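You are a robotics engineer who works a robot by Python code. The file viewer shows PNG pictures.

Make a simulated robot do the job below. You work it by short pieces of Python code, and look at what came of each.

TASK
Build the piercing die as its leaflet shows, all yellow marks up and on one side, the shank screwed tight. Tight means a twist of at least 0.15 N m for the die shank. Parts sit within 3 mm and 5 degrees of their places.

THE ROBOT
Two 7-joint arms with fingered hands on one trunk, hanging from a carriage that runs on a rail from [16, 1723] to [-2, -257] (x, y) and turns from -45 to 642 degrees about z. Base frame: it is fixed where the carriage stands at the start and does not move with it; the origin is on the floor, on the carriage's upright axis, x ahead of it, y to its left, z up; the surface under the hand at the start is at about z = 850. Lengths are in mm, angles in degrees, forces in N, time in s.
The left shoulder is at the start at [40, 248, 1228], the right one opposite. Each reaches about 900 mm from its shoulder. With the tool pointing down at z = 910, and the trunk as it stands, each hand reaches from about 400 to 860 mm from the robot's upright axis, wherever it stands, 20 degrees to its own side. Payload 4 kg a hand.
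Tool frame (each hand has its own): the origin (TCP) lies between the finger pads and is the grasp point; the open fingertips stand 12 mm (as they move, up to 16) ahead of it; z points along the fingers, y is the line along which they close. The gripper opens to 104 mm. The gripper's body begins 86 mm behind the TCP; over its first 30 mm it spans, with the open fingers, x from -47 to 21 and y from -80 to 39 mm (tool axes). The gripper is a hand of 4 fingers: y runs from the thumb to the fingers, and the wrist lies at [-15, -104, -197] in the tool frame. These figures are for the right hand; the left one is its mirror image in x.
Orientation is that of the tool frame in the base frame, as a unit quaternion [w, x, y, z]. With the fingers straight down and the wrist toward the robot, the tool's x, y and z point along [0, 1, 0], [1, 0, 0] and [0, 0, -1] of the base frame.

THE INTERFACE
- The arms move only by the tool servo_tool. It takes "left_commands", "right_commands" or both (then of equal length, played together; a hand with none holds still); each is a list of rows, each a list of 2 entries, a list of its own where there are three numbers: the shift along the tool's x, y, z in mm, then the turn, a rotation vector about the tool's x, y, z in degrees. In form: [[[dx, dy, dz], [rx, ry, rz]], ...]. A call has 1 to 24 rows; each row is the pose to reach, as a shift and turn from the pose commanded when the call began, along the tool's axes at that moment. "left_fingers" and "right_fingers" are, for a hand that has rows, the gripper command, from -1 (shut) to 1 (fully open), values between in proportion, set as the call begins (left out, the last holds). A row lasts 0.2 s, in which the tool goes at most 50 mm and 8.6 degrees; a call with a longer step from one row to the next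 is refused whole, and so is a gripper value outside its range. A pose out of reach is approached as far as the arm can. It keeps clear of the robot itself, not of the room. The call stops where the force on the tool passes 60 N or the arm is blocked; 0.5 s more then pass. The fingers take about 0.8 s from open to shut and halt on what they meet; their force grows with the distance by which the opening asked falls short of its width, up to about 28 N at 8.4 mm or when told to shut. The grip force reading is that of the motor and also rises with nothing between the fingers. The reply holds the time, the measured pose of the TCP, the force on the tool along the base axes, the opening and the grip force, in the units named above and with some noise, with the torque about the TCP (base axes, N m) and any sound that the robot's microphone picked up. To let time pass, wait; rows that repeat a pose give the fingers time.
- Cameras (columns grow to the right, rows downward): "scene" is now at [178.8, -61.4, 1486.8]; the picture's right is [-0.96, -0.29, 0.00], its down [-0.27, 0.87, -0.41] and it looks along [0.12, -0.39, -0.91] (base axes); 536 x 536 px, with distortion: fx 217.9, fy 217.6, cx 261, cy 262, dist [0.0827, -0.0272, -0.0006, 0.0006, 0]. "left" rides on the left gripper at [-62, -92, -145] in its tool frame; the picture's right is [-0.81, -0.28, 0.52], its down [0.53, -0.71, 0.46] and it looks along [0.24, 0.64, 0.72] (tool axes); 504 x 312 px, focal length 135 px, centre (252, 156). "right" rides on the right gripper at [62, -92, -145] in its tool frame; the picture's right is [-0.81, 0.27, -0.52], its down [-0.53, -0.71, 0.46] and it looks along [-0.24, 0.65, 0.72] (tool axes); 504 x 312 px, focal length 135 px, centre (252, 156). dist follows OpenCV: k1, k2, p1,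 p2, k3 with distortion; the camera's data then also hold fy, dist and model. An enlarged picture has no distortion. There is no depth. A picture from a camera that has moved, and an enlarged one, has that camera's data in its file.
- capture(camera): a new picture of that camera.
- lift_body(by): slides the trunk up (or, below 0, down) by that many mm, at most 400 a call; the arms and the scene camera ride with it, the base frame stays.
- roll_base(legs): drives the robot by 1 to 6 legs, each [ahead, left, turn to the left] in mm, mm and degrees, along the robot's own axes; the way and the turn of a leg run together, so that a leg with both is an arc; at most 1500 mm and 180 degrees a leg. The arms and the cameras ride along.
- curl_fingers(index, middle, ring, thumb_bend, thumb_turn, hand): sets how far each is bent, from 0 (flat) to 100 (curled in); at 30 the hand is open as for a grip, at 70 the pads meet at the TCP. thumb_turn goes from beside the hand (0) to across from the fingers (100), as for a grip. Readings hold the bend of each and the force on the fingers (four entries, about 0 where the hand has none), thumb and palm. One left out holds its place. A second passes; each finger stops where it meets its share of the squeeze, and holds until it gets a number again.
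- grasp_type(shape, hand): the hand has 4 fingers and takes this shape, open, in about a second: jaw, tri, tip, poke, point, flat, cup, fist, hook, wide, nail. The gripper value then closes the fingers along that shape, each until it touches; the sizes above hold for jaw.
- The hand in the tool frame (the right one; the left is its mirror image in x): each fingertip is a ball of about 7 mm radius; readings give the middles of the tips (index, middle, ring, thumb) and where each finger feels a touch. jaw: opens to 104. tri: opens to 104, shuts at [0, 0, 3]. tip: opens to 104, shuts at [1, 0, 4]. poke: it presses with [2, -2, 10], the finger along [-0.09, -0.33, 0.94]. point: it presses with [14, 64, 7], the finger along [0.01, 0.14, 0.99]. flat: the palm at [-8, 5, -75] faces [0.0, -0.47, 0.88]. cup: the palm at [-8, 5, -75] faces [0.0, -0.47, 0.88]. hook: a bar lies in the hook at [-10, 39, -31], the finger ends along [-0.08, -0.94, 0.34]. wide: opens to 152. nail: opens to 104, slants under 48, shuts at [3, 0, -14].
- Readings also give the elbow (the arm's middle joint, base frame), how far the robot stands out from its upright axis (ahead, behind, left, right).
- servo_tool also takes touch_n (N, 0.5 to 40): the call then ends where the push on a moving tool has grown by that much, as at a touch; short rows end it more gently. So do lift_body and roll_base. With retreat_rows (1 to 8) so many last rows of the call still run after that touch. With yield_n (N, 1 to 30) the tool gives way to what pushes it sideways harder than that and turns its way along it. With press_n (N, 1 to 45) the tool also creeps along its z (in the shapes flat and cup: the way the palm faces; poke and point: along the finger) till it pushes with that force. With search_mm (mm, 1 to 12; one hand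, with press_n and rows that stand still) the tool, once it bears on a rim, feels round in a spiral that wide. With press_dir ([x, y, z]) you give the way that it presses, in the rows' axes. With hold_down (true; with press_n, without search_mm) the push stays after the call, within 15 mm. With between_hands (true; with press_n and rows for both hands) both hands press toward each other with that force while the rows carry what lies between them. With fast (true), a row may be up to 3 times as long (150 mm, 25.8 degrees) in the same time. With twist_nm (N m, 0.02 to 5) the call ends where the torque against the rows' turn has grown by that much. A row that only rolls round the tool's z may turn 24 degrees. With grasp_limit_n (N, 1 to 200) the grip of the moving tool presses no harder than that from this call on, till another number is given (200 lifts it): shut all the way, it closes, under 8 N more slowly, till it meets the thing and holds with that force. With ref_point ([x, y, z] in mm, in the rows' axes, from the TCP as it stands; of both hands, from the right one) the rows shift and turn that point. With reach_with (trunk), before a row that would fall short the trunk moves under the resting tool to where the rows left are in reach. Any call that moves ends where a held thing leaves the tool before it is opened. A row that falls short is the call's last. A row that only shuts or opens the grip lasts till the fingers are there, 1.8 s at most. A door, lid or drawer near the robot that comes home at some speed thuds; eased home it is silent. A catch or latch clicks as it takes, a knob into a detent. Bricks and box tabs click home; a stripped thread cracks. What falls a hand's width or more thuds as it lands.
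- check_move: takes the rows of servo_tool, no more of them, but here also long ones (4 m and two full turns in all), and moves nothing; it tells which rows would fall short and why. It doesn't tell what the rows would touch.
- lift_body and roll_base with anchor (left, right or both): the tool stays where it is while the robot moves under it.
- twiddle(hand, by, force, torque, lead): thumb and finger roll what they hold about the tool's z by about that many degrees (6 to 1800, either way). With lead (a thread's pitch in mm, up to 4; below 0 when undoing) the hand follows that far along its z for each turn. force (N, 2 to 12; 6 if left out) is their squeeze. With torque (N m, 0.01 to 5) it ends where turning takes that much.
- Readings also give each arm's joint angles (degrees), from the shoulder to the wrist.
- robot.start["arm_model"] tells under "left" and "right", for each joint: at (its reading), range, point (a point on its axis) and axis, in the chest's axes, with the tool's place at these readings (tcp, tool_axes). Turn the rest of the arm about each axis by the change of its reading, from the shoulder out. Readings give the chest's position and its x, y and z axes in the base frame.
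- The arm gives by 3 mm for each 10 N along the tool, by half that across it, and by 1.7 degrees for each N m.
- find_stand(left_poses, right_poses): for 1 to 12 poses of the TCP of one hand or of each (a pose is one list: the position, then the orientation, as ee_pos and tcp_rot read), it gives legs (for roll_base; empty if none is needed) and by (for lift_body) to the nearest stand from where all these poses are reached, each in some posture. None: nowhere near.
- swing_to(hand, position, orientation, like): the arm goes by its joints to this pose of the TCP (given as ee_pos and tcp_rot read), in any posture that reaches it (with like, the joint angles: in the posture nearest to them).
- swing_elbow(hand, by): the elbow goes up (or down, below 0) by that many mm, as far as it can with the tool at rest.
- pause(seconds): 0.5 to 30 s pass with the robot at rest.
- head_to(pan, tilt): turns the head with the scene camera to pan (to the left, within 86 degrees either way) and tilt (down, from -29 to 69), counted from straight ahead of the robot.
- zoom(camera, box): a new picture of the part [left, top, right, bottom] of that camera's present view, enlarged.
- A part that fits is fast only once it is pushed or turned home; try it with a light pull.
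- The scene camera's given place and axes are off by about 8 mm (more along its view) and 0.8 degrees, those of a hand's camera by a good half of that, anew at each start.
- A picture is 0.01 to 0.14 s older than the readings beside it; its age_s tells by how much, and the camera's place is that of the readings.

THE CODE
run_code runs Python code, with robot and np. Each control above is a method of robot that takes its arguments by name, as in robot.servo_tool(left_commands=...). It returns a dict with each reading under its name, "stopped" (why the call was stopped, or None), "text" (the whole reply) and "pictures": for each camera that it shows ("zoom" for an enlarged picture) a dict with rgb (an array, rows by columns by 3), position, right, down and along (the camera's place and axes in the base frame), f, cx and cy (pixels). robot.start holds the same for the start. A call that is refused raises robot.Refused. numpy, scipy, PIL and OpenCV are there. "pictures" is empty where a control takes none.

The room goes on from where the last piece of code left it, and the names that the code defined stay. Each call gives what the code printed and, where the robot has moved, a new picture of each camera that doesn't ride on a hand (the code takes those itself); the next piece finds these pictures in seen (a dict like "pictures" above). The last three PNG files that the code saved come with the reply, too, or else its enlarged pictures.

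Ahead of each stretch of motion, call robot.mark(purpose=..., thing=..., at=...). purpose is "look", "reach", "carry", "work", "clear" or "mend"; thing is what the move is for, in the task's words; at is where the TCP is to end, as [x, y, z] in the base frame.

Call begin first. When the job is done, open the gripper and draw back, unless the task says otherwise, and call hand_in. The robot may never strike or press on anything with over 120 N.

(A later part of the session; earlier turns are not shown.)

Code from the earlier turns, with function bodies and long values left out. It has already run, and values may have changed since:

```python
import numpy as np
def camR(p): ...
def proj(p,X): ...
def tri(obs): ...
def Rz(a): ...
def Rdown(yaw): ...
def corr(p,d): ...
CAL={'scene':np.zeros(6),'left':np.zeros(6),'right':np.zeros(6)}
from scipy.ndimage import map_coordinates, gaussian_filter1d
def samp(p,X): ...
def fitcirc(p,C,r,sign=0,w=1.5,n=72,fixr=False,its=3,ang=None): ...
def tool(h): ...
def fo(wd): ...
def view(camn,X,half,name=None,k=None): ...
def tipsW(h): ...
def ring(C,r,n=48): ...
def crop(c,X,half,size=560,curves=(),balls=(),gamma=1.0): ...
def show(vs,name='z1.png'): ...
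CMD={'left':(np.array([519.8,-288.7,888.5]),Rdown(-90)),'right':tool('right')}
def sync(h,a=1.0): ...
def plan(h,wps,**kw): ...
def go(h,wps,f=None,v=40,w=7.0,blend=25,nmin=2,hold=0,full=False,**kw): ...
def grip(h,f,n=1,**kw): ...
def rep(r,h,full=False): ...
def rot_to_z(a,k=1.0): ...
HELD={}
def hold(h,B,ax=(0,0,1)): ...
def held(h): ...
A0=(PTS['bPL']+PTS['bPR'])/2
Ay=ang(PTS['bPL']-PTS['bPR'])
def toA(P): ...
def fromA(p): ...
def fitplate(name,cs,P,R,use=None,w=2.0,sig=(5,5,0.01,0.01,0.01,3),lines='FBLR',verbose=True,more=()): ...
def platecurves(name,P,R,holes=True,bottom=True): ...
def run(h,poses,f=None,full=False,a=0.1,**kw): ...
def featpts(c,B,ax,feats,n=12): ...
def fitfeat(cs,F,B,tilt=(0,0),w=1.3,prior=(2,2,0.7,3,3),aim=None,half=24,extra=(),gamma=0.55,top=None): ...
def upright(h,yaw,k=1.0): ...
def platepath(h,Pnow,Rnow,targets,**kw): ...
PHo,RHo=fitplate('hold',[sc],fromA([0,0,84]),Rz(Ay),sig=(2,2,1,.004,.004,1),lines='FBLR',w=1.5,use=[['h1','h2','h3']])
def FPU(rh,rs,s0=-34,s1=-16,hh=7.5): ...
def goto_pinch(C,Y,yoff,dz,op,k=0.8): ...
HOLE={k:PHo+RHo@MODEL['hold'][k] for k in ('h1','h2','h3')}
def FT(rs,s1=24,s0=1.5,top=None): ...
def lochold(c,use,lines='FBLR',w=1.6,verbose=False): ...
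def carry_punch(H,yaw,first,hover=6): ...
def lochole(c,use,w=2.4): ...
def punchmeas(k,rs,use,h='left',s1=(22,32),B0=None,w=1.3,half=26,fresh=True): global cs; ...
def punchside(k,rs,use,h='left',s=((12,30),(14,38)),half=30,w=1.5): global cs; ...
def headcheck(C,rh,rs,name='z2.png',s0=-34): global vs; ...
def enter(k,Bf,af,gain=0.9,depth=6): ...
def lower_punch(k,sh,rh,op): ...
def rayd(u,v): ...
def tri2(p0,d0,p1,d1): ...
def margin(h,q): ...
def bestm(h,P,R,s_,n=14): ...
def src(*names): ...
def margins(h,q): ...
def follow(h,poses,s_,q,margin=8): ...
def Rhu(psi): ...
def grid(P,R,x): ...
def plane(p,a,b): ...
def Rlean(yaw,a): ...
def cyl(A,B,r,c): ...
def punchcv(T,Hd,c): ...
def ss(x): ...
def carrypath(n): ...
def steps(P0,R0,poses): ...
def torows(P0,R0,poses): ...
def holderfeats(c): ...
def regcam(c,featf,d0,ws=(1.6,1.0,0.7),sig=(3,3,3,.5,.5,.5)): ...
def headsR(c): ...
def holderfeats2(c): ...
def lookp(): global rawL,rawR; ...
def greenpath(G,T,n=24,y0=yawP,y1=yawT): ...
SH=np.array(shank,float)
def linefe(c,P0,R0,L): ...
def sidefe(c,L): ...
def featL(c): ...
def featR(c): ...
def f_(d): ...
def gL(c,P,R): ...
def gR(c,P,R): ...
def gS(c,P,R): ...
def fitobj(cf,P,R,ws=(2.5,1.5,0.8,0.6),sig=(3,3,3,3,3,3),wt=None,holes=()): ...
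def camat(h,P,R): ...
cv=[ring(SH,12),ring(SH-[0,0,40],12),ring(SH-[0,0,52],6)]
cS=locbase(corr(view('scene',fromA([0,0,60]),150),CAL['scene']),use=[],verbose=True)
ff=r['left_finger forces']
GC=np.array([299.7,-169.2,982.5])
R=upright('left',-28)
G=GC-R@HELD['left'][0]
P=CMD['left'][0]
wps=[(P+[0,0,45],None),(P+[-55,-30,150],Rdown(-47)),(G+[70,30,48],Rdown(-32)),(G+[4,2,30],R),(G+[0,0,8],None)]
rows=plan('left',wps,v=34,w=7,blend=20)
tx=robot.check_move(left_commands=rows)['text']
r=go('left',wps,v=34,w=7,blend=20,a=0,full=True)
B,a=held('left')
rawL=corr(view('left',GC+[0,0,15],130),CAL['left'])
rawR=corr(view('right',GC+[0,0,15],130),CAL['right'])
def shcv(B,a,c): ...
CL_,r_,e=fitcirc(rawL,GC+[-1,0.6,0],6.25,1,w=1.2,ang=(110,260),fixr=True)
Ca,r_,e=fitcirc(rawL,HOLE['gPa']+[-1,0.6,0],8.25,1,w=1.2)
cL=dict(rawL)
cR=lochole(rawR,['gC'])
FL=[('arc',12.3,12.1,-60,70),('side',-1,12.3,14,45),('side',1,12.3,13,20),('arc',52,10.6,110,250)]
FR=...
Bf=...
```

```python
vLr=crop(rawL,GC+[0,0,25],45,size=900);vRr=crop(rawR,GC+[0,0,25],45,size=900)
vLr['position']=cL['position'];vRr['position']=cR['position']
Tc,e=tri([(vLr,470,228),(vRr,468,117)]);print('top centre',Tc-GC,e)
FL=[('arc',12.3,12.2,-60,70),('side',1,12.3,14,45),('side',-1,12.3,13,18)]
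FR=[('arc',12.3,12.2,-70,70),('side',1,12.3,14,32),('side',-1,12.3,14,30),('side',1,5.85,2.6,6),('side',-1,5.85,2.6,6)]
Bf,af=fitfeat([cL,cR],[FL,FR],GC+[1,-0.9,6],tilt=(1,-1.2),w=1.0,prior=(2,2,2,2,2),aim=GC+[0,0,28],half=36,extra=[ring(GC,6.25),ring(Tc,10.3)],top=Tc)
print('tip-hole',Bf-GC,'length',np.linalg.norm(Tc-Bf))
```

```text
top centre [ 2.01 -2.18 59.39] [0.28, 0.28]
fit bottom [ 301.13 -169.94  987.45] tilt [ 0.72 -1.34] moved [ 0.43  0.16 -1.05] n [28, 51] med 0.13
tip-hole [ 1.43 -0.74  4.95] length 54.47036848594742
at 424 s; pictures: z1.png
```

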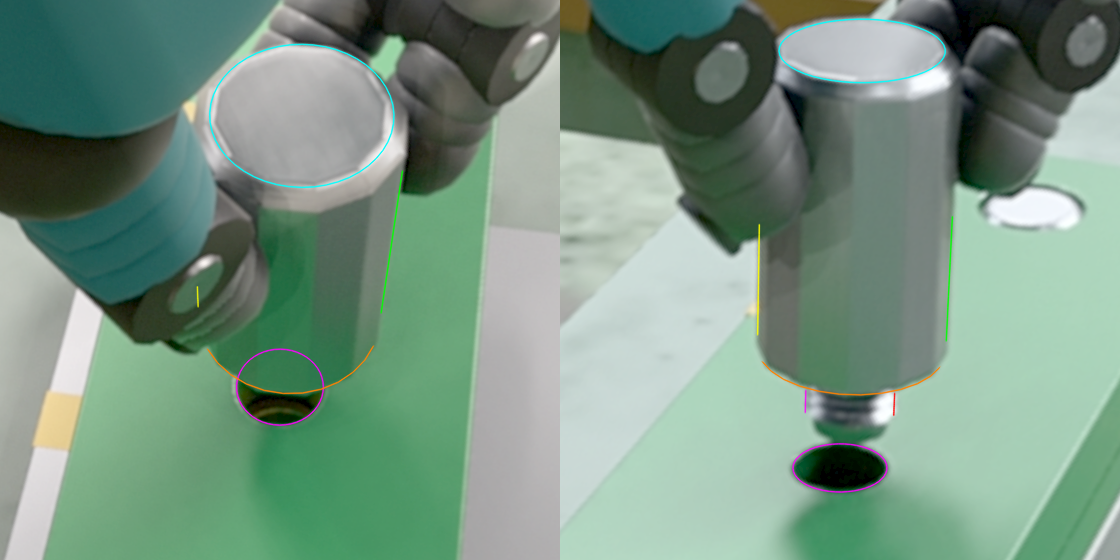

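```python
Bt=Bf+af*1.0;hold('left',Bt,af);z0=tool('left')[0][2]
Q=rot_to_z(af,0.9);d=(GC-Bt)*[0.9,0.9,0]
tg=[(Bt+d+[0,0,-2],Q)]+[(np.r_[(Bt+d)[:2],GC[2]+z],Q) for z in (2,0.3,-1.2,-2.7,-4.2,-6,-8)]
r=platepath('left',Bt,np.eye(3),tg,touch_n=2.5,full=True)
print(held('left'),tool('left')[0][2]-z0)
def looksh(name='z1.png',half=36):
    global rawR,cR,rawL
    rawR=corr(view('right',GC+[0,0,20],60),CAL['right']);q=dict(rawR);q['position']=rawR['position']-[1.64,1.97,0];cR=q
    rawL=corr(view('left',GC+[0,0,20],60),CAL['left'])
    show([crop(rawL,GC+[0,0,25],half+6,size=700,gamma=0.9),crop(cR,GC+[0,0,25],half,size=700,gamma=0.8),crop(cR,GC+[0,0,5],16,size=700,gamma=0.7,curves=[ring(GC,6.25)[::1]])],name)
looksh()
```

```text
t426.1 left [ 299.1 -167.8 1020.3] yaw -28.0 tilt [ 0.71 -1.18] F [-0.7, -0.5, 0.9] T [-0.01, -0.01, 0.0] w 16.9 g 14.7 ff [6.9, 8.1, 0.0, 0.0, 12.8, 0.1] | stop: stopped in row 8 (left hand): the force on the tool changed by as much as was asked; the commanded pose now lies on the row's line, as far along as the tool got
   > left_touch: [[-5.7, 11.9, 3.8], [6.7, 11.3, 4.1], -, [-1.0, -11.8, 2.9]]
   > stopped in row 8 (left hand): the force on the tool changed by as much as was asked; the commanded pose now lies on the row's line, as far along as the tool got
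   tips [[-9.7, 15.2, 4.1], [9.3, 13.8, 3.2], [24.7, -3.8, -65.5], [-0.1, -17.0, 2.1]] q [62.8, 8.8, -89.7, 93.6, 25.6, -96.0, 102.3] chest [1.9, 231.7, 1391.1]
   (resync, err [ 0.95 -0.6   2.67] )
(array([ 300.48, -168.92,  979.08]), array([-0.,  0.,  1.])) -9.400000000000091
at 426 s; pictures: scene
```

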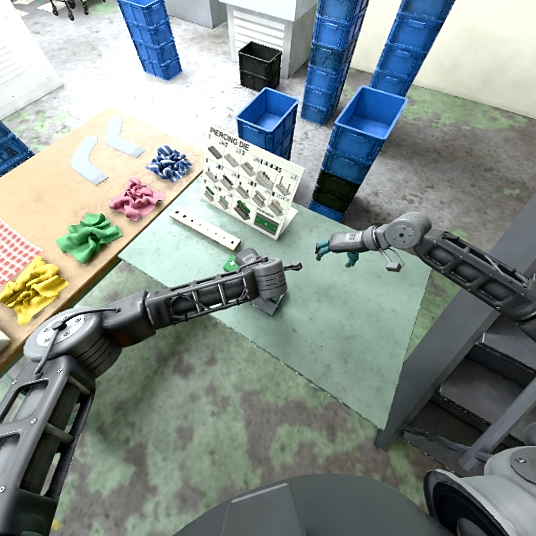

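```python
looksh('sh1.png')
FR=[('arc',12.3,12.2,-70,70),('side',1,12.3,14,32),('side',-1,12.3,14,30)]
CLh=dict(rawL);CLh['position']=rawL['position']-[-1.3,0.2,0]
B,a=held('left')
Bf,af=fitfeat([CLh,cR],[FL,FR],GC+[0,0,-4.6],w=1.3,prior=(0.4,0.4,2,2,2),aim=GC+[0,0,22],half=36,extra=[ring(GC,6.25)])
print('shoulder above plate',Bf[2]+12.3-GC[2])
```

```text
fit bottom [ 300.19 -168.56  977.26] tilt [ 2.14 -0.16] moved [ 0.49  0.64 -0.64] n [30, 28] med 0.14
shoulder above plate 7.059435161114607
at 426 s; pictures: z1.png
```

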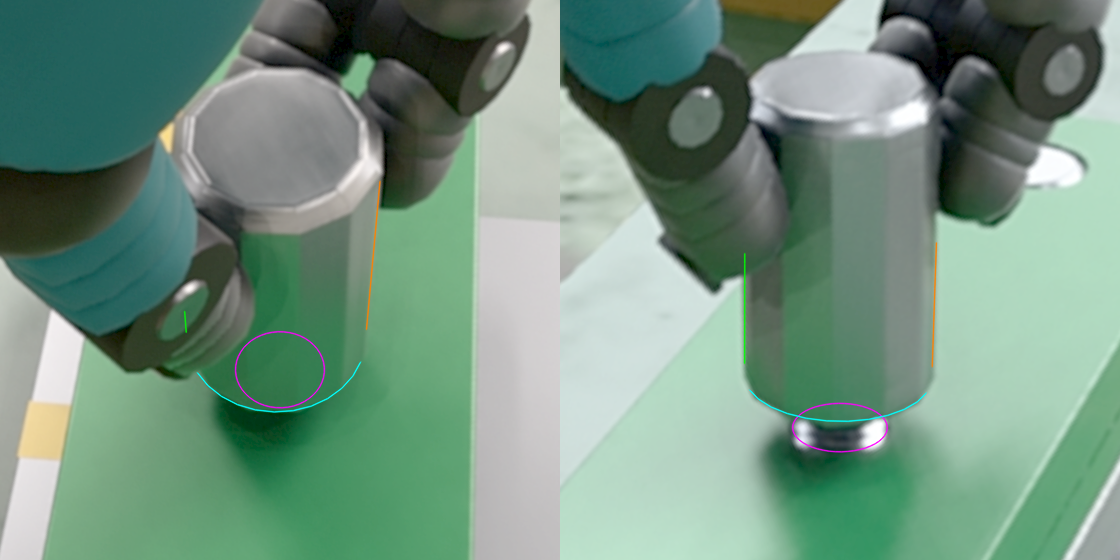

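```python
P,R=CMD['left'];C=P+R@[-0.1,0.2,3.5];z0=tool('left')[0][2]
robot.mark(purpose='work',thing='die shank (screw it in)',at=[float(v) for v in P-[0,0,7]])
n=16;wv=np.ones(n);wv[0]=0.5;wv[-1]=0.5;an=-120*np.cumsum(wv)/wv.sum()
poses=[(C+Rz(t)@(P-C),Rz(t)@R) for t in an]
tx=robot.check_move(left_commands=torows(P,R,poses))['text'];print(tx);assert tx.startswith('every')
r=run('left',poses,a=0,full=True,press_n=3,twist_nm=0.12)
print(r['text'][-420:]);print('dz',tool('left')[0][2]-z0)
looksh('sh2.png')
```

```text
every row is in reach
left fingertips at the last pose, as now bent (base frame): [[282.0, -169.0, 1016.0], [292.0, -183.0, 1016.0], [318.0, -188.0, 1085.0], [314.0, -159.0, 1017.0]]
t429.7 left [ 298.8 -168.9 1019.2] yaw -148.0 tilt [-1.64  0.12] F [0.7, -3.1, -0.1] T [0.0, -0.03, 0.02] w 17.3 g 14.6 ff [6.5, 8.1, 0.0, 0.0, 12.8, 0.1] | stop: None
   > left_touch: [[-6.2, 10.6, 3.5], [6.6, 10.5, 3.6], -, [-1.2, -12.3, 3.5]]
   tips [[-9.5, 15.0, 3.9], [9.3, 13.8, 3.2], [24.7, -3.8, -65.5], [-0.1, -17.1, 2.9]] q [69.9, 19.1, -89.5, 77.8, 103.9, -54.5, -53.9] chest [2.5, 232.0, 1391.8]
   (resync, err [-0.78 -0.87 -1.1 ] )
 -28.6, 108.1, 87.8, -53.8, -37.3]
right_elbow: [-322.8, -216.2, 1271.1]
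left joints allow a turn about the tool's z of: [90.0, -210.0]
trunk travel left (down, up): [-513.0, 250.0]
robot x, y, heading: [1.0, 233.1, -46.2]
stands out: [594.0, 94.0, 393.0, 624.0]
chest position: [2.5, 232.0, 1391.8]
chest axes: [[0.6915, -0.7223, 0.0005], [0.7223, 0.6915, -0.0001], [-0.0003, 0.0004, 1.0]]
head pan, tilt: [-12.1, 64.0]
dz -1.099999999999909
at 430 s; pictures: scene
```

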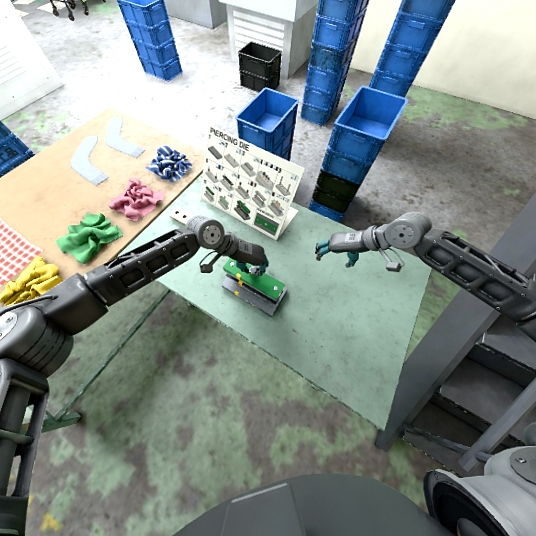

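```python
def shoulder(z0=7.0,shw=True,name='z1.png'):
    global rawR,cR,rawL,cS
    rawR=corr(view('right',GC+[0,0,20],130),CAL['right'])
    D=np.mean([fitcirc(rawR,HOLE[k]+[1.6,1.9,0],8.25,1,w=1.2)[0]-HOLE[k] for k in ('gPa',)],0)
    cR=dict(rawR);cR['position']=rawR['position']-[1.64,1.97,0]
    zs=np.arange(-3,12,0.05);d=cR['position']-GC;d[2]=0;d/=np.linalg.norm(d);s=np.cross([0,0,1.],d)
    out=[]
    for t in np.radians([-60,-50,-40,40,50,60]):
        p=GC+12.2*(np.cos(t)*d+np.sin(t)*s);S=samp(cR,p+zs[None,:,None]*np.array([0,0,1.]))[0]
        g=np.linalg.norm(gaussian_filter1d(S,5,axis=0,order=1),axis=1);g[np.abs(zs-z0)>2.5]=0;out.append(zs[g.argmax()])
    print('gPa offset',D.round(2),'shoulder height',np.round(out,2),'mean %.2f'%np.mean(out))
    rawL=corr(view('left',GC+[0,0,20],60),CAL['left'])
    if shw: show([crop(rawL,GC+[0,0,25],42,size=640,gamma=0.9),crop(cR,GC+[0,0,25],36,size=640,gamma=0.8,curves=[np.array([GC,GC+[0,0,50]])]),crop(cR,GC+[0,0,5],16,size=640,gamma=0.7,curves=[ring(GC,6.25)])],name)
    return np.mean(out)
h1_=shoulder(6.8)
```

```text
gPa offset [0.81 2.73 0.  ] shoulder height [6.65 7.05 5.15 8.2  8.2  9.3 ] mean 7.42
at 430 s; pictures: z1.png
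```

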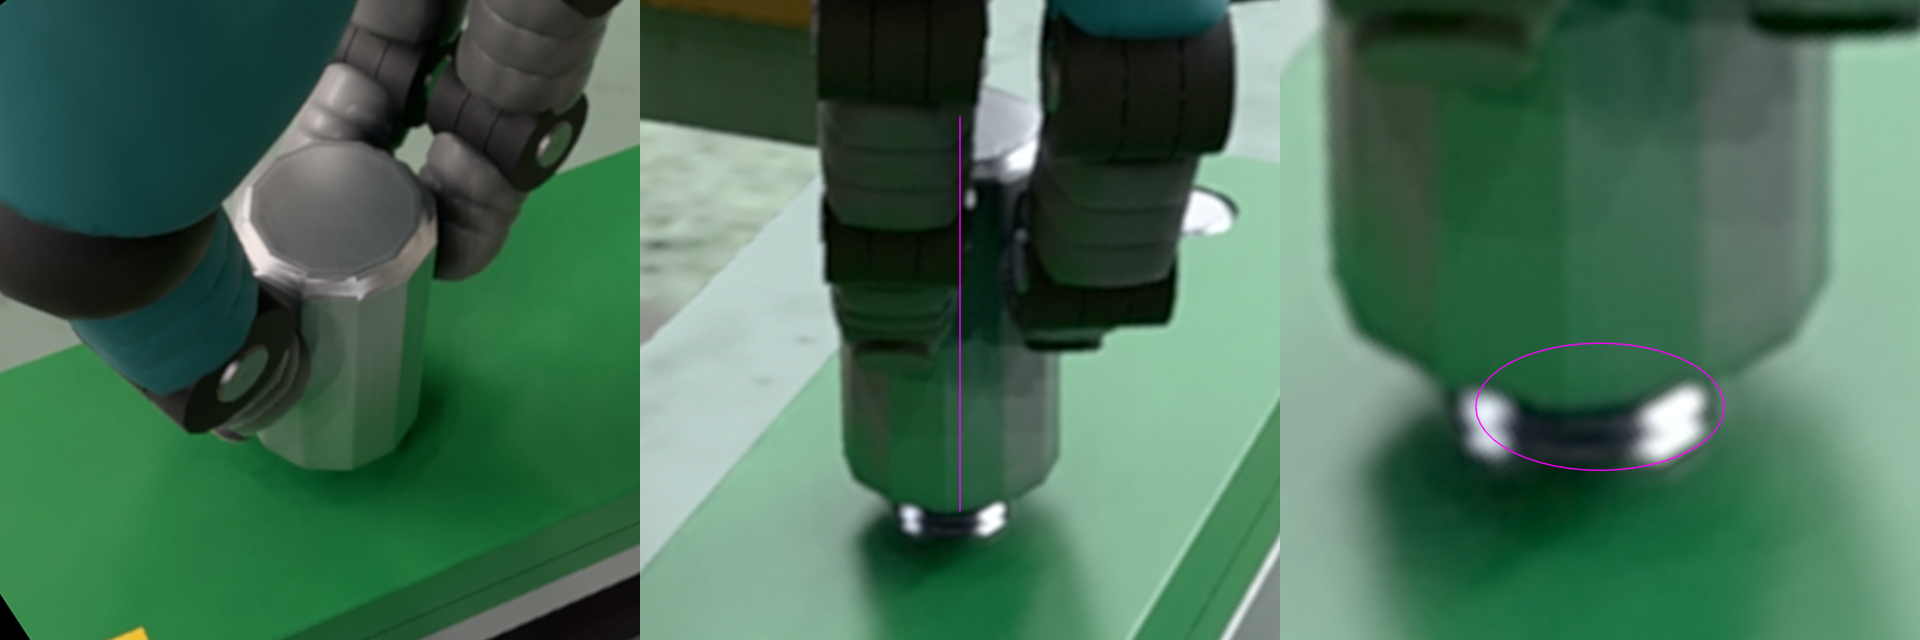

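```python
def locR():
    raw=corr(view('right',GC+[0,0,20],135),CAL['right'])
    P_,R_=fitplate('green',[raw],GC+[1.0,2.2,0.3],RHo,use=[['gPa']],sig=(2,2,0.5,.05,.05,.3),lines='FBLR',w=1.5,verbose=False)
    Q=RHo@R_.T;q=dict(raw);q['position']=GC+Q@(raw['position']-P_);q['right'],q['down'],q['along']=(Q@camR(raw)).T;print('right cam offset',(P_-GC).round(2));return q
robot.mark(purpose='work',thing='die shank (change to the fingertip pinch to screw it in)',at=[float(v) for v in CMD['left'][0]+[0,0,32]])
P,R=CMD['left'];Rv=Rdown(-148)
poses=[(P,R),(P+[0,0,3],R),(P+[0,0,14],Rv),(P+[0,0,27],Rv),(P+[0,0,33],Rv)]
r=run('left',poses,f=fo(46),a=0,full=True)
cR=locR()
rawL=corr(view('left',GC+[0,0,20],130),CAL['left'])
cvs=[ring(GC+[0,0,6],12.3),ring(GC+[0,0,48.2],10.3),np.array([GC,GC+[0,0,50]])]
show([crop(rawL,GC+[0,0,25],42,size=640,gamma=0.9,curves=cvs),crop(cR,GC+[0,0,35],46,size=640,gamma=0.8,curves=cvs),crop(cR,GC+[0,0,5],16,size=640,gamma=0.7,curves=[ring(GC,6.25)])])
```

```text
t432.0 left [ 297.7 -168.7 1051.7] yaw -147.7 tilt [0.16 0.05] F [0.8, 0.0, 1.0] T [0.01, -0.01, -0.01] w 45.7 g 0.1 ff [0.0, 0.0, 0.1, 0.1, 0.1, 0.1] | stop: None
   tips [[-9.2, 29.9, 3.9], [8.5, 30.3, 4.2], [24.9, -7.3, -54.5], [-0.6, -32.1, 2.9]] q [73.1, 19.9, -89.0, 81.5, 102.0, -56.1, -49.0] chest [2.2, 232.3, 1391.8]
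   err [-1.1  0.2 -0.5]
right cam offset [-0.91  1.3   1.41]
at 432 s; pictures: scene, z1.png
```

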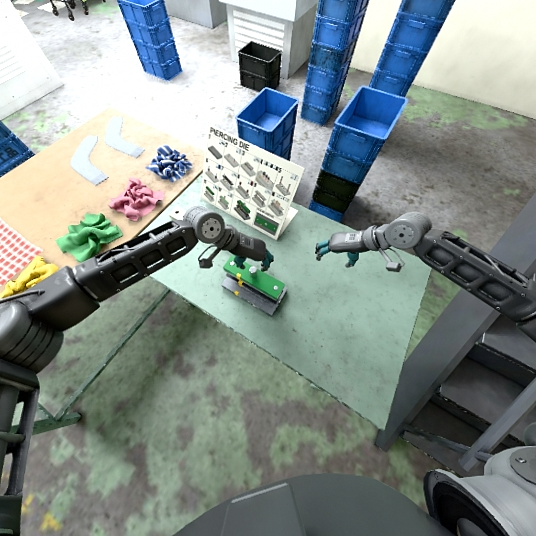

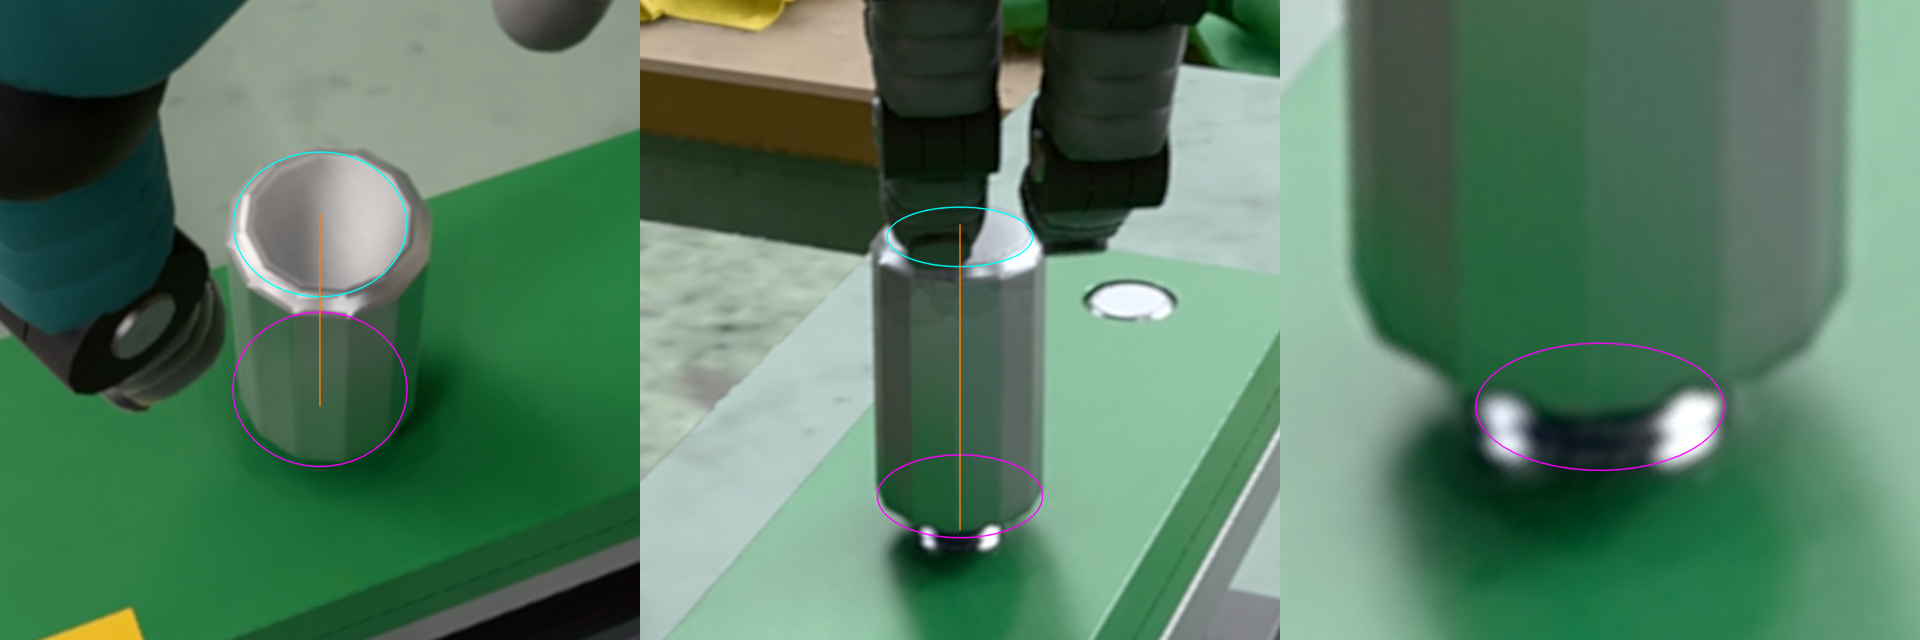

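```python
r=robot.grasp_type(shape='tip',hand='left');rep(r,'left',True)
T=np.array(r['left_fingertips']);print(T)
P,R=CMD['left'];Pm,Rm=tool('left')
Sraw=np.array([298.7,-168.75,0])
xm=-0.8
tgt=Sraw-Rv@[xm,-0.3,0];tgt[2]=1021.5
G=tgt+(P-Pm)*0.5;print(tgt,G,P,Pm)
robot.mark(purpose='reach',thing='die shank',at=[float(v) for v in tgt])
r=go('left',[(G,Rv)],f=fo(42),v=10,a=0,touch_n=2.5,full=True)
cR=locR();rawL=corr(view('left',GC+[0,0,20],130),CAL['left'])
show([crop(rawL,GC+[0,0,35],42,size=900,gamma=0.9,curves=cvs,balls=tipsW('left')[[0,3]]),crop(cR,GC+[0,0,40],46,size=900,gamma=0.8,curves=cvs)])
```

```text
t432.9 left [ 297.7 -168.7 1051.6] yaw -147.7 tilt [0.16 0.05] F [-0.2, -0.1, 1.2] T [0.05, -0.01, 0.02] w 90.2 g 0.1 ff [0.1, 0.1, 0.0, 0.0, 0.0, 0.0] | stop: None
   tips [[-1.1, 57.4, 2.8], [8.9, -4.2, -44.4], [24.9, -7.3, -54.5], [-0.1, -59.0, 0.2]] q [73.1, 19.9, -89.0, 81.5, 102.1, -56.1, -49.1] chest [2.2, 232.3, 1391.8]
[[ -1.1  57.4   2.8]
 [  8.9  -4.2 -44.4]
 [ 24.9  -7.3 -54.5]
 [ -0.1 -59.    0.2]]
[ 298.87 -169.59 1021.5 ] [ 299.42 -169.69 1021.8 ] [ 298.8 -168.9 1052.2] [ 297.7 -168.7 1051.6]
t435.1 left [ 298.8 -169.3 1022.1] yaw -147.7 tilt [0.16 0.05] F [-0.2, 0.4, 0.1] T [0.03, 0.0, -0.01] w 42.3 g 0.0 ff [0.0, 0.1, 0.0, 0.0, 0.0, 0.0] | stop: None
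   tips [[-1.0, 27.4, 4.0], [9.7, -4.6, -46.6], [26.2, -7.1, -56.6], [-0.1, -29.5, 2.9]] q [71.2, 19.0, -90.6, 78.8, 102.2, -54.0, -51.9] chest [2.2, 232.4, 1391.7]
   err [-0.62  0.39  0.3 ]
right cam offset [-0.51  1.43  1.22]
at 435 s; pictures: scene, z1.png
```

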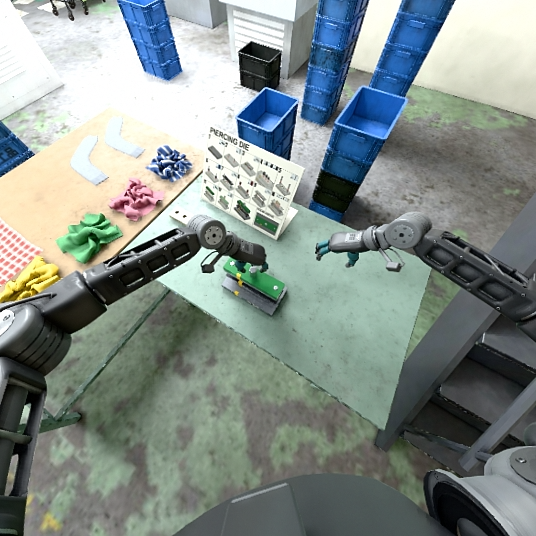

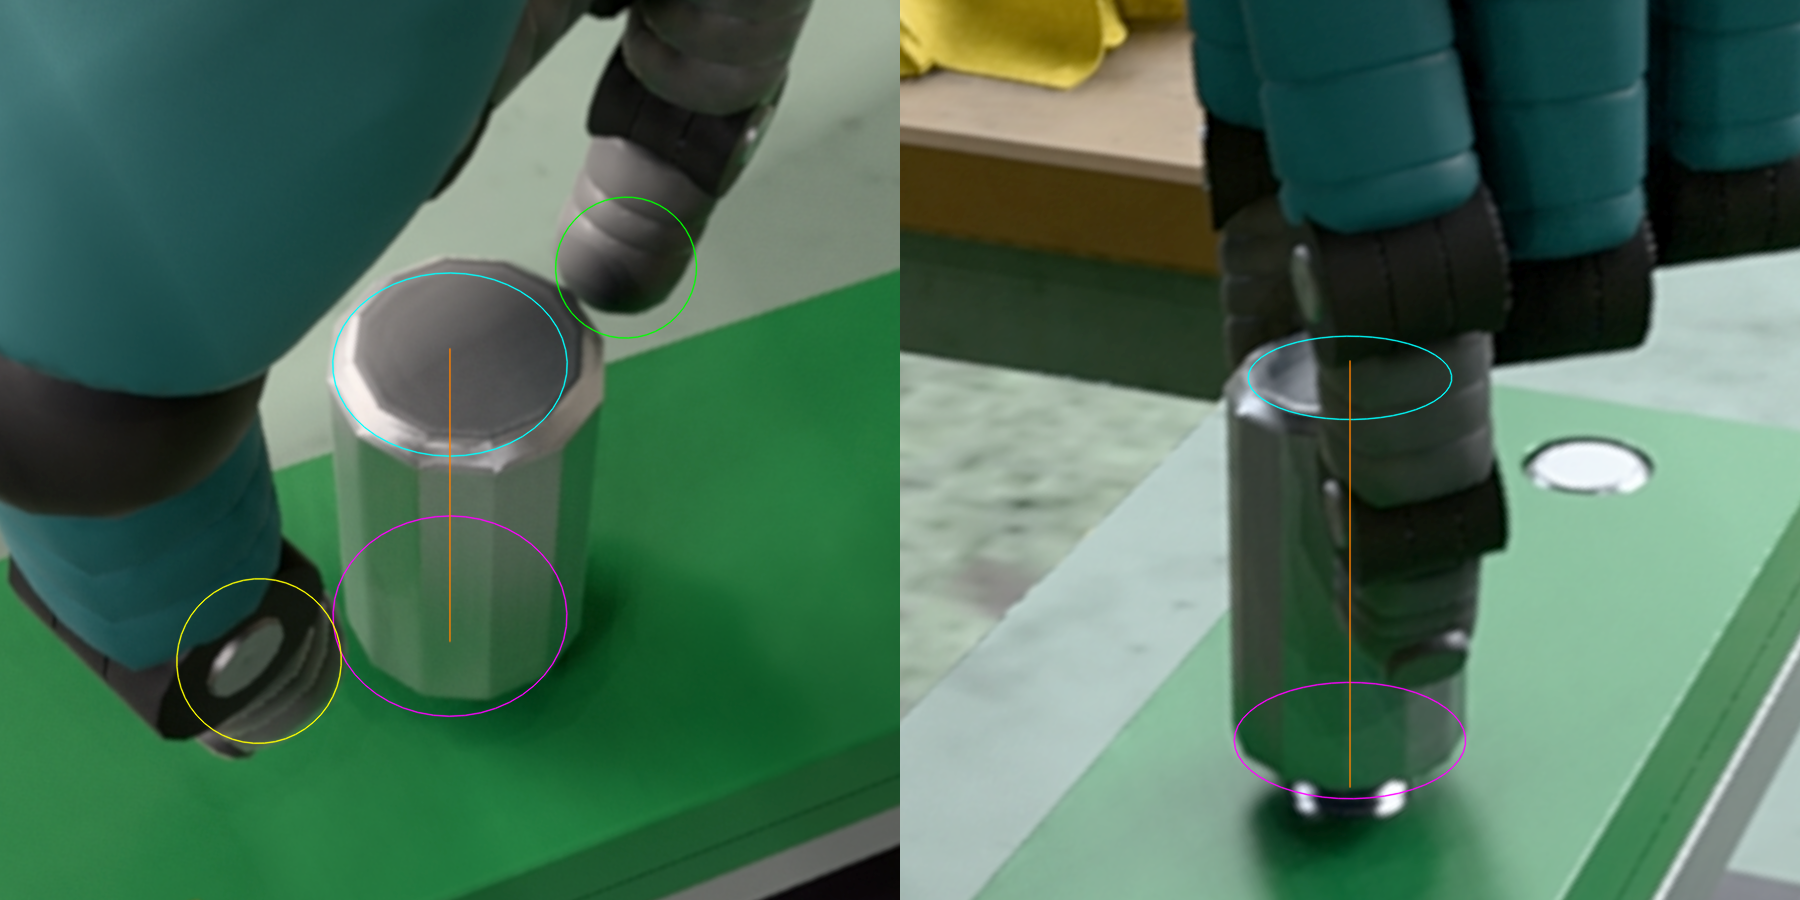

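```python
robot.mark(purpose='work',thing='die shank (screw it in)',at=[float(v) for v in tool('left')[0]-[0,0,6]])
r=robot.twiddle(hand='left',by=540,force=8,torque=0.25,lead=2.0);rep(r,'left',True);print(r['text'][-500:]);sync('left')
def shk(name='z1.png'):
    global cR,rawL
    cR=locR();rawL=corr(view('left',GC+[0,0,20],70),CAL['left'])
    cvs=[ring(GC+[0,0,0],12.3),np.array([GC,GC+[0,0,41.3]])]
    show([crop(rawL,GC+[0,0,25],42,size=640,gamma=0.9),crop(cR,GC+[0,0,25],40,size=640,gamma=0.8,curves=cvs),crop(cR,GC+[0,0,5],16,size=640,gamma=0.7,curves=[ring(GC,6.25),ring(GC,12.3)])],name)
shk()
```

```text
t469.9 left [ 301.2 -168.5 1018.5] yaw -147.7 tilt [0.16 0.05] F [0.4, -0.5, -1.2] T [-0.02, -0.03, 0.03] w 30.7 g 0.2 ff [0.1, 0.0, 0.0, 0.0, 0.0, 0.0] | stop: None
   > fingers rolled: 540.0
   > strokes: 16
   tips [[0.4, 22.4, 3.2], [7.9, -2.7, -50.8], [24.5, -6.1, -59.3], [-1.9, -21.6, 2.6]] q [70.9, 19.0, -90.6, 78.6, 102.1, -53.9, -52.1] chest [2.2, 232.3, 1391.7]
fingertips: [[9.0, 43.9, 4.4], [-9.2, 44.1, 4.2], [-24.4, -7.0, -55.4], [0.3, -44.9, 2.8]]
right_joint angles: [14.9, 68.9, -28.6, 108.1, 87.8, -53.8, -37.3]
right_elbow: [-324.7, -218.0, 1273.2]
trunk travel left (down, up): [-513.0, 250.0]
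robot x, y, heading: [1.0, 233.1, -46.2]
stands out: [589.0, 94.0, 393.0, 624.0]
chest position: [2.2, 232.3, 1391.7]
chest axes: [[0.6915, -0.7224, 0.0], [0.7224, 0.6915, 0.0], [0.0, 0.0, 1.0]]
head pan, tilt: [-12.1, 64.0]
fingers rolled: 540.0
strokes: 16
right cam offset [-0.66  1.16  1.36]
at 470 s; pictures: scene, z1.png
```

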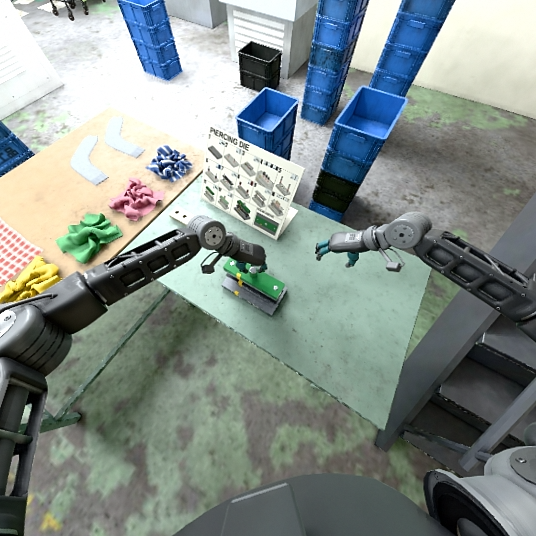

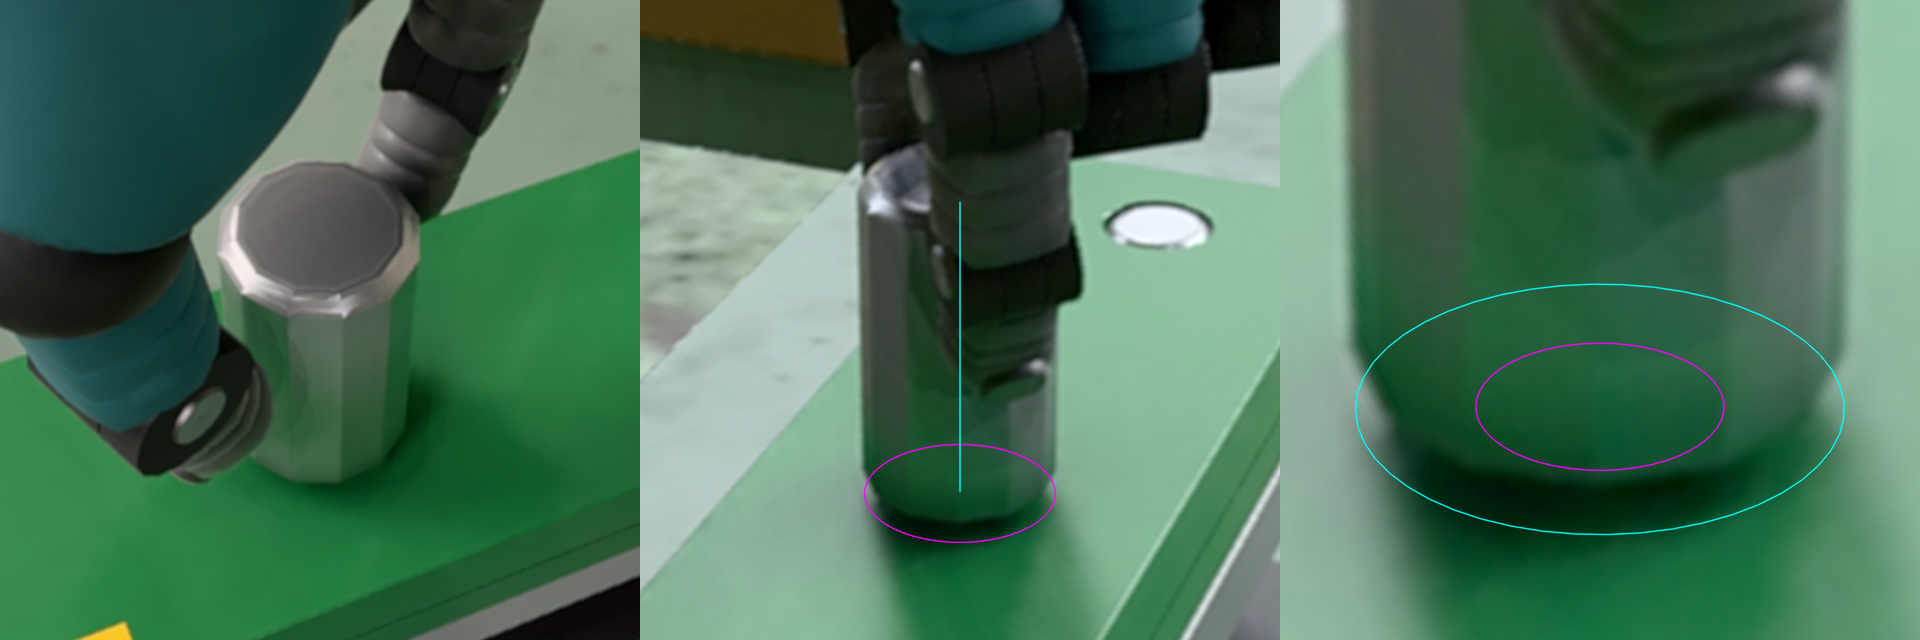

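```python
r=robot.twiddle(hand='left',by=720,force=8,torque=0.25,lead=2.6);rep(r,'left',True);print(r['text'][-400:]);sync('left')
shk()
```

```text
t575.2 left [ 300.1 -180.8 1016.7] yaw 148.8 tilt [-0.59  0.59] F [0.5, 0.4, 0.2] T [-0.01, 0.02, 0.04] w 50.6 g 0.0 ff [0.0, 0.0, 0.0, 0.0, 0.0, 0.0] | stop: it turns too hard, or the strokes slip, at about 0.20 N m
   > fingers rolled: 690.0
   > strokes: 22
   > stopped: it turns too hard, or the strokes slip, at about 0.20 N m
   tips [[0.2, 33.0, 3.4], [8.3, -3.8, -46.8], [25.1, -7.5, -55.1], [0.2, -33.0, 2.6]] q [64.0, -16.1, -55.5, 26.1, 72.8, -106.9, -124.9] chest [1.9, 232.2, 1391.7]
ow: [-321.0, -214.5, 1269.9]
trunk travel left (down, up): [-513.0, 250.0]
robot x, y, heading: [1.0, 233.1, -46.3]
stands out: [676.0, 94.0, 318.0, 624.0]
chest position: [1.9, 232.2, 1391.7]
chest axes: [[0.6915, -0.7224, 0.0], [0.7224, 0.6915, 0.0], [0.0, 0.0, 1.0]]
head pan, tilt: [-12.1, 64.0]
fingers rolled: 690.0
strokes: 22
stopped: it turns too hard, or the strokes slip, at about 0.20 N m
right cam offset [2.05 1.39 1.45]
at 575 s; pictures: scene, z1.png
```

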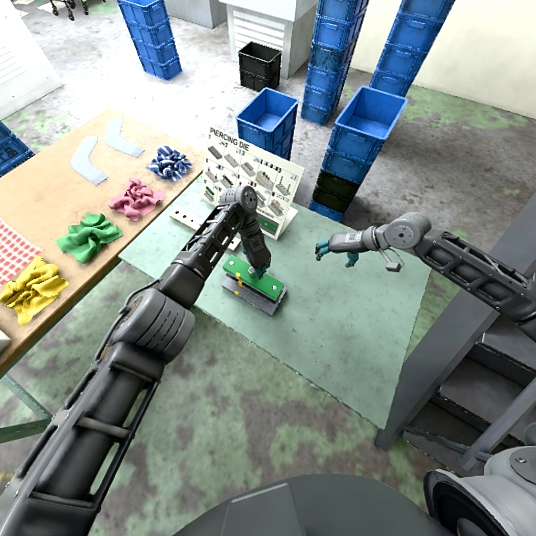

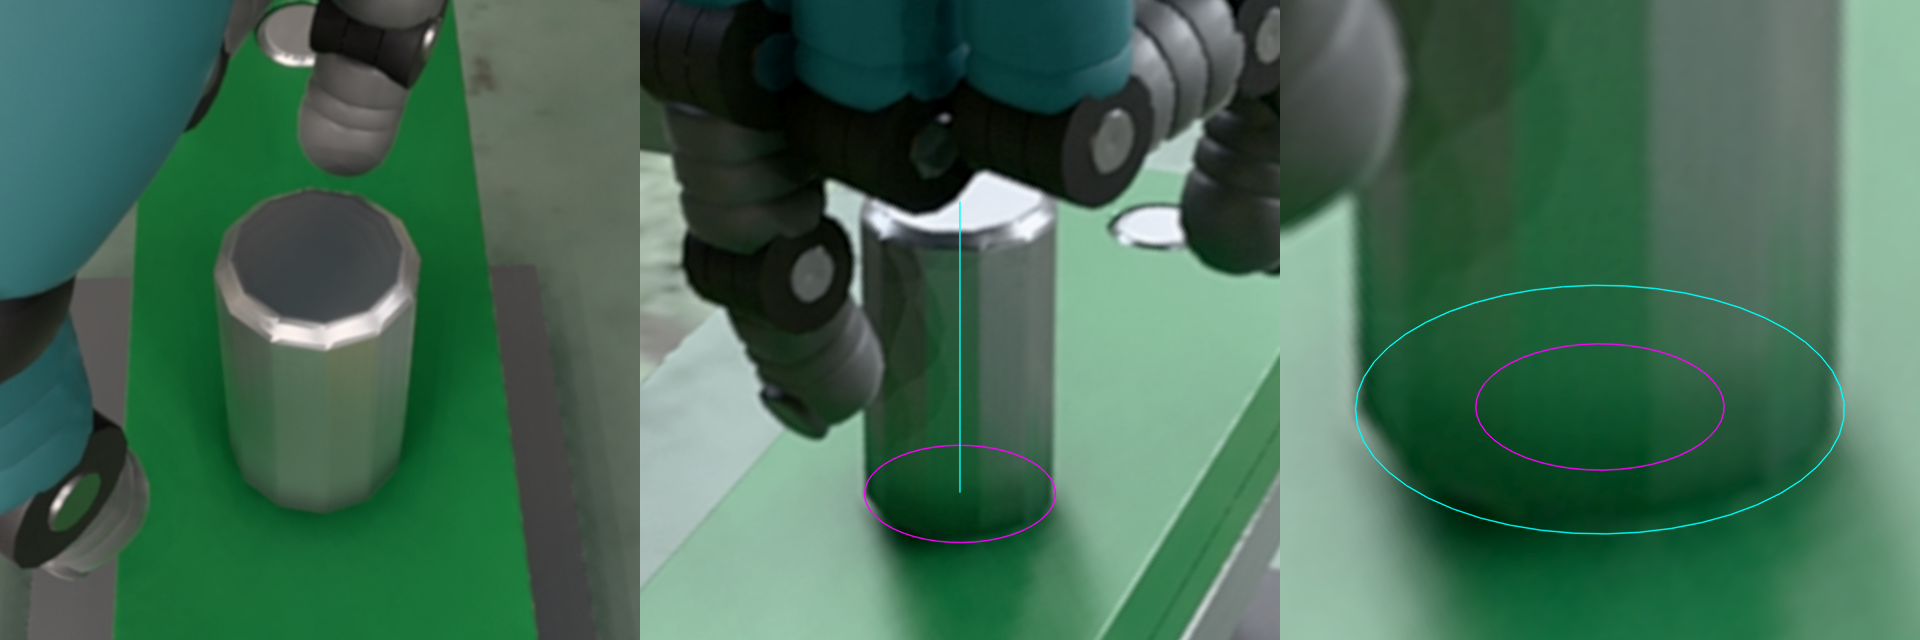

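```python
print(r['text'])
rawS=corr(view('scene',fromA([0,0,60]),150),CAL['scene'])
Pb,Rb=fitplate('base',[rawS],A0,Rz(Ay),use=[[]],w=3,sig=(4,4,.3,.004,.004,2),lines='FBLR')
Pg4,Rg4=fitplate('green',[rawS],GC,RHo,use=[['gPa','gPb']],sig=(4,4,0.5,.2,.2,2),lines='FBLR',w=3)
rawR=corr(view('right',GC+[0,0,-30],170),CAL['right'])
show([crop(rawS,GC-[0,0,40],140,size=950,curves=platecurves('green',Pg4,Rg4,bottom=False)+platecurves('base',Pb,Rb,holes=False,bottom=False),gamma=0.8),crop(rawR,GC-[0,0,30],150,size=950,gamma=0.8)])
rawL=corr(view('left',GC+[0,0,5],30),CAL['left'])
show([crop(rawL,GC+[0,0,3],18,size=800,gamma=0.6),crop(cR,GC+[0,0,3],18,size=800,gamma=0.45)],'z2.png')
```

```text
time: 575.2
left_ee_pos: [300.1, -180.8, 1016.7]
left_tcp_rot: [-0.002, -0.491, 0.871, 0.007]
left_wrist_force: [0.5, 0.4, 0.2]
left_mean force: [-1.14, -1.0, 0.1]
left_torque: [-0.01, 0.02, 0.04]
left_gripper_width: 50.6
left_grasp_force: 0.0
left_shape: tip
left_bend: [50.0, 93.0, 95.0, 51.0, 100.0]
left_finger forces: [0.0, 0.0, 0.0, 0.0, 0.0, 0.0]
left_fingertips: [[0.2, 33.0, 3.4], [8.3, -3.8, -46.8], [25.1, -7.5, -55.1], [0.2, -33.0, 2.6]]
left_joint angles: [64.0, -16.1, -55.5, 26.1, 72.8, -106.9, -124.9]
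left_elbow: [320.3, 92.9, 1273.7]
right_ee_pos: [96.8, -325.3, 1030.4]
right_tcp_rot: [-0.001, 0.641, 0.768, -0.003]
right_wrist_force: [-0.3, -0.2, 0.8]
right_mean force: [0.04, 0.09, 0.05]
right_torque: [0.02, -0.02, 0.02]
right_gripper_width: 72.3
right_grasp_force: 0.0
right_shape: tri
right_bend: [42.0, 41.0, 95.0, 43.0, 99.0]
right_finger forces: [0.0, 0.0, 0.1, 0.1, 0.0, 0.0]
right_fingertips: [[9.0, 43.9, 4.4], [-9.2, 44.1, 4.2], [-24.4, -7.0, -55.4], [0.3, -44.9, 2.8]]
right_joint angles: [14.9, 68.9, -28.7, 108.0, 87.8, -53.8, -37.4]
right_elbow: [-321.0, -214.5, 1269.9]
trunk travel left (down, up): [-513.0, 250.0]
robot x, y, heading: [1.0, 233.1, -46.3]
stands out: [676.0, 94.0, 318.0, 624.0]
chest position: [1.9, 232.2, 1391.7]
chest axes: [[0.6915, -0.7224, 0.0], [0.7224, 0.6915, 0.0], [0.0, 0.0, 1.0]]
head pan, tilt: [-12.1, 64.0]
fingers rolled: 690.0
strokes: 22
stopped: it turns too hard, or the strokes slip, at about 0.20 N m
base [ 298.52 -169.46  877.2 ] A [-0.28 -0.24  0.09] yaw -0.04 tilt [-0.  0.] used [] holeres 0.00 edges [75] med 0.06
green [ 297.12 -165.23  994.07] A [ -1.72   3.97 116.96] yaw -0.30 tilt [-0.27 -2.81] used ['sgPb'] holeres 0.81 edges [95] med 0.08
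at 575 s; pictures: z1.png, z2.png
```

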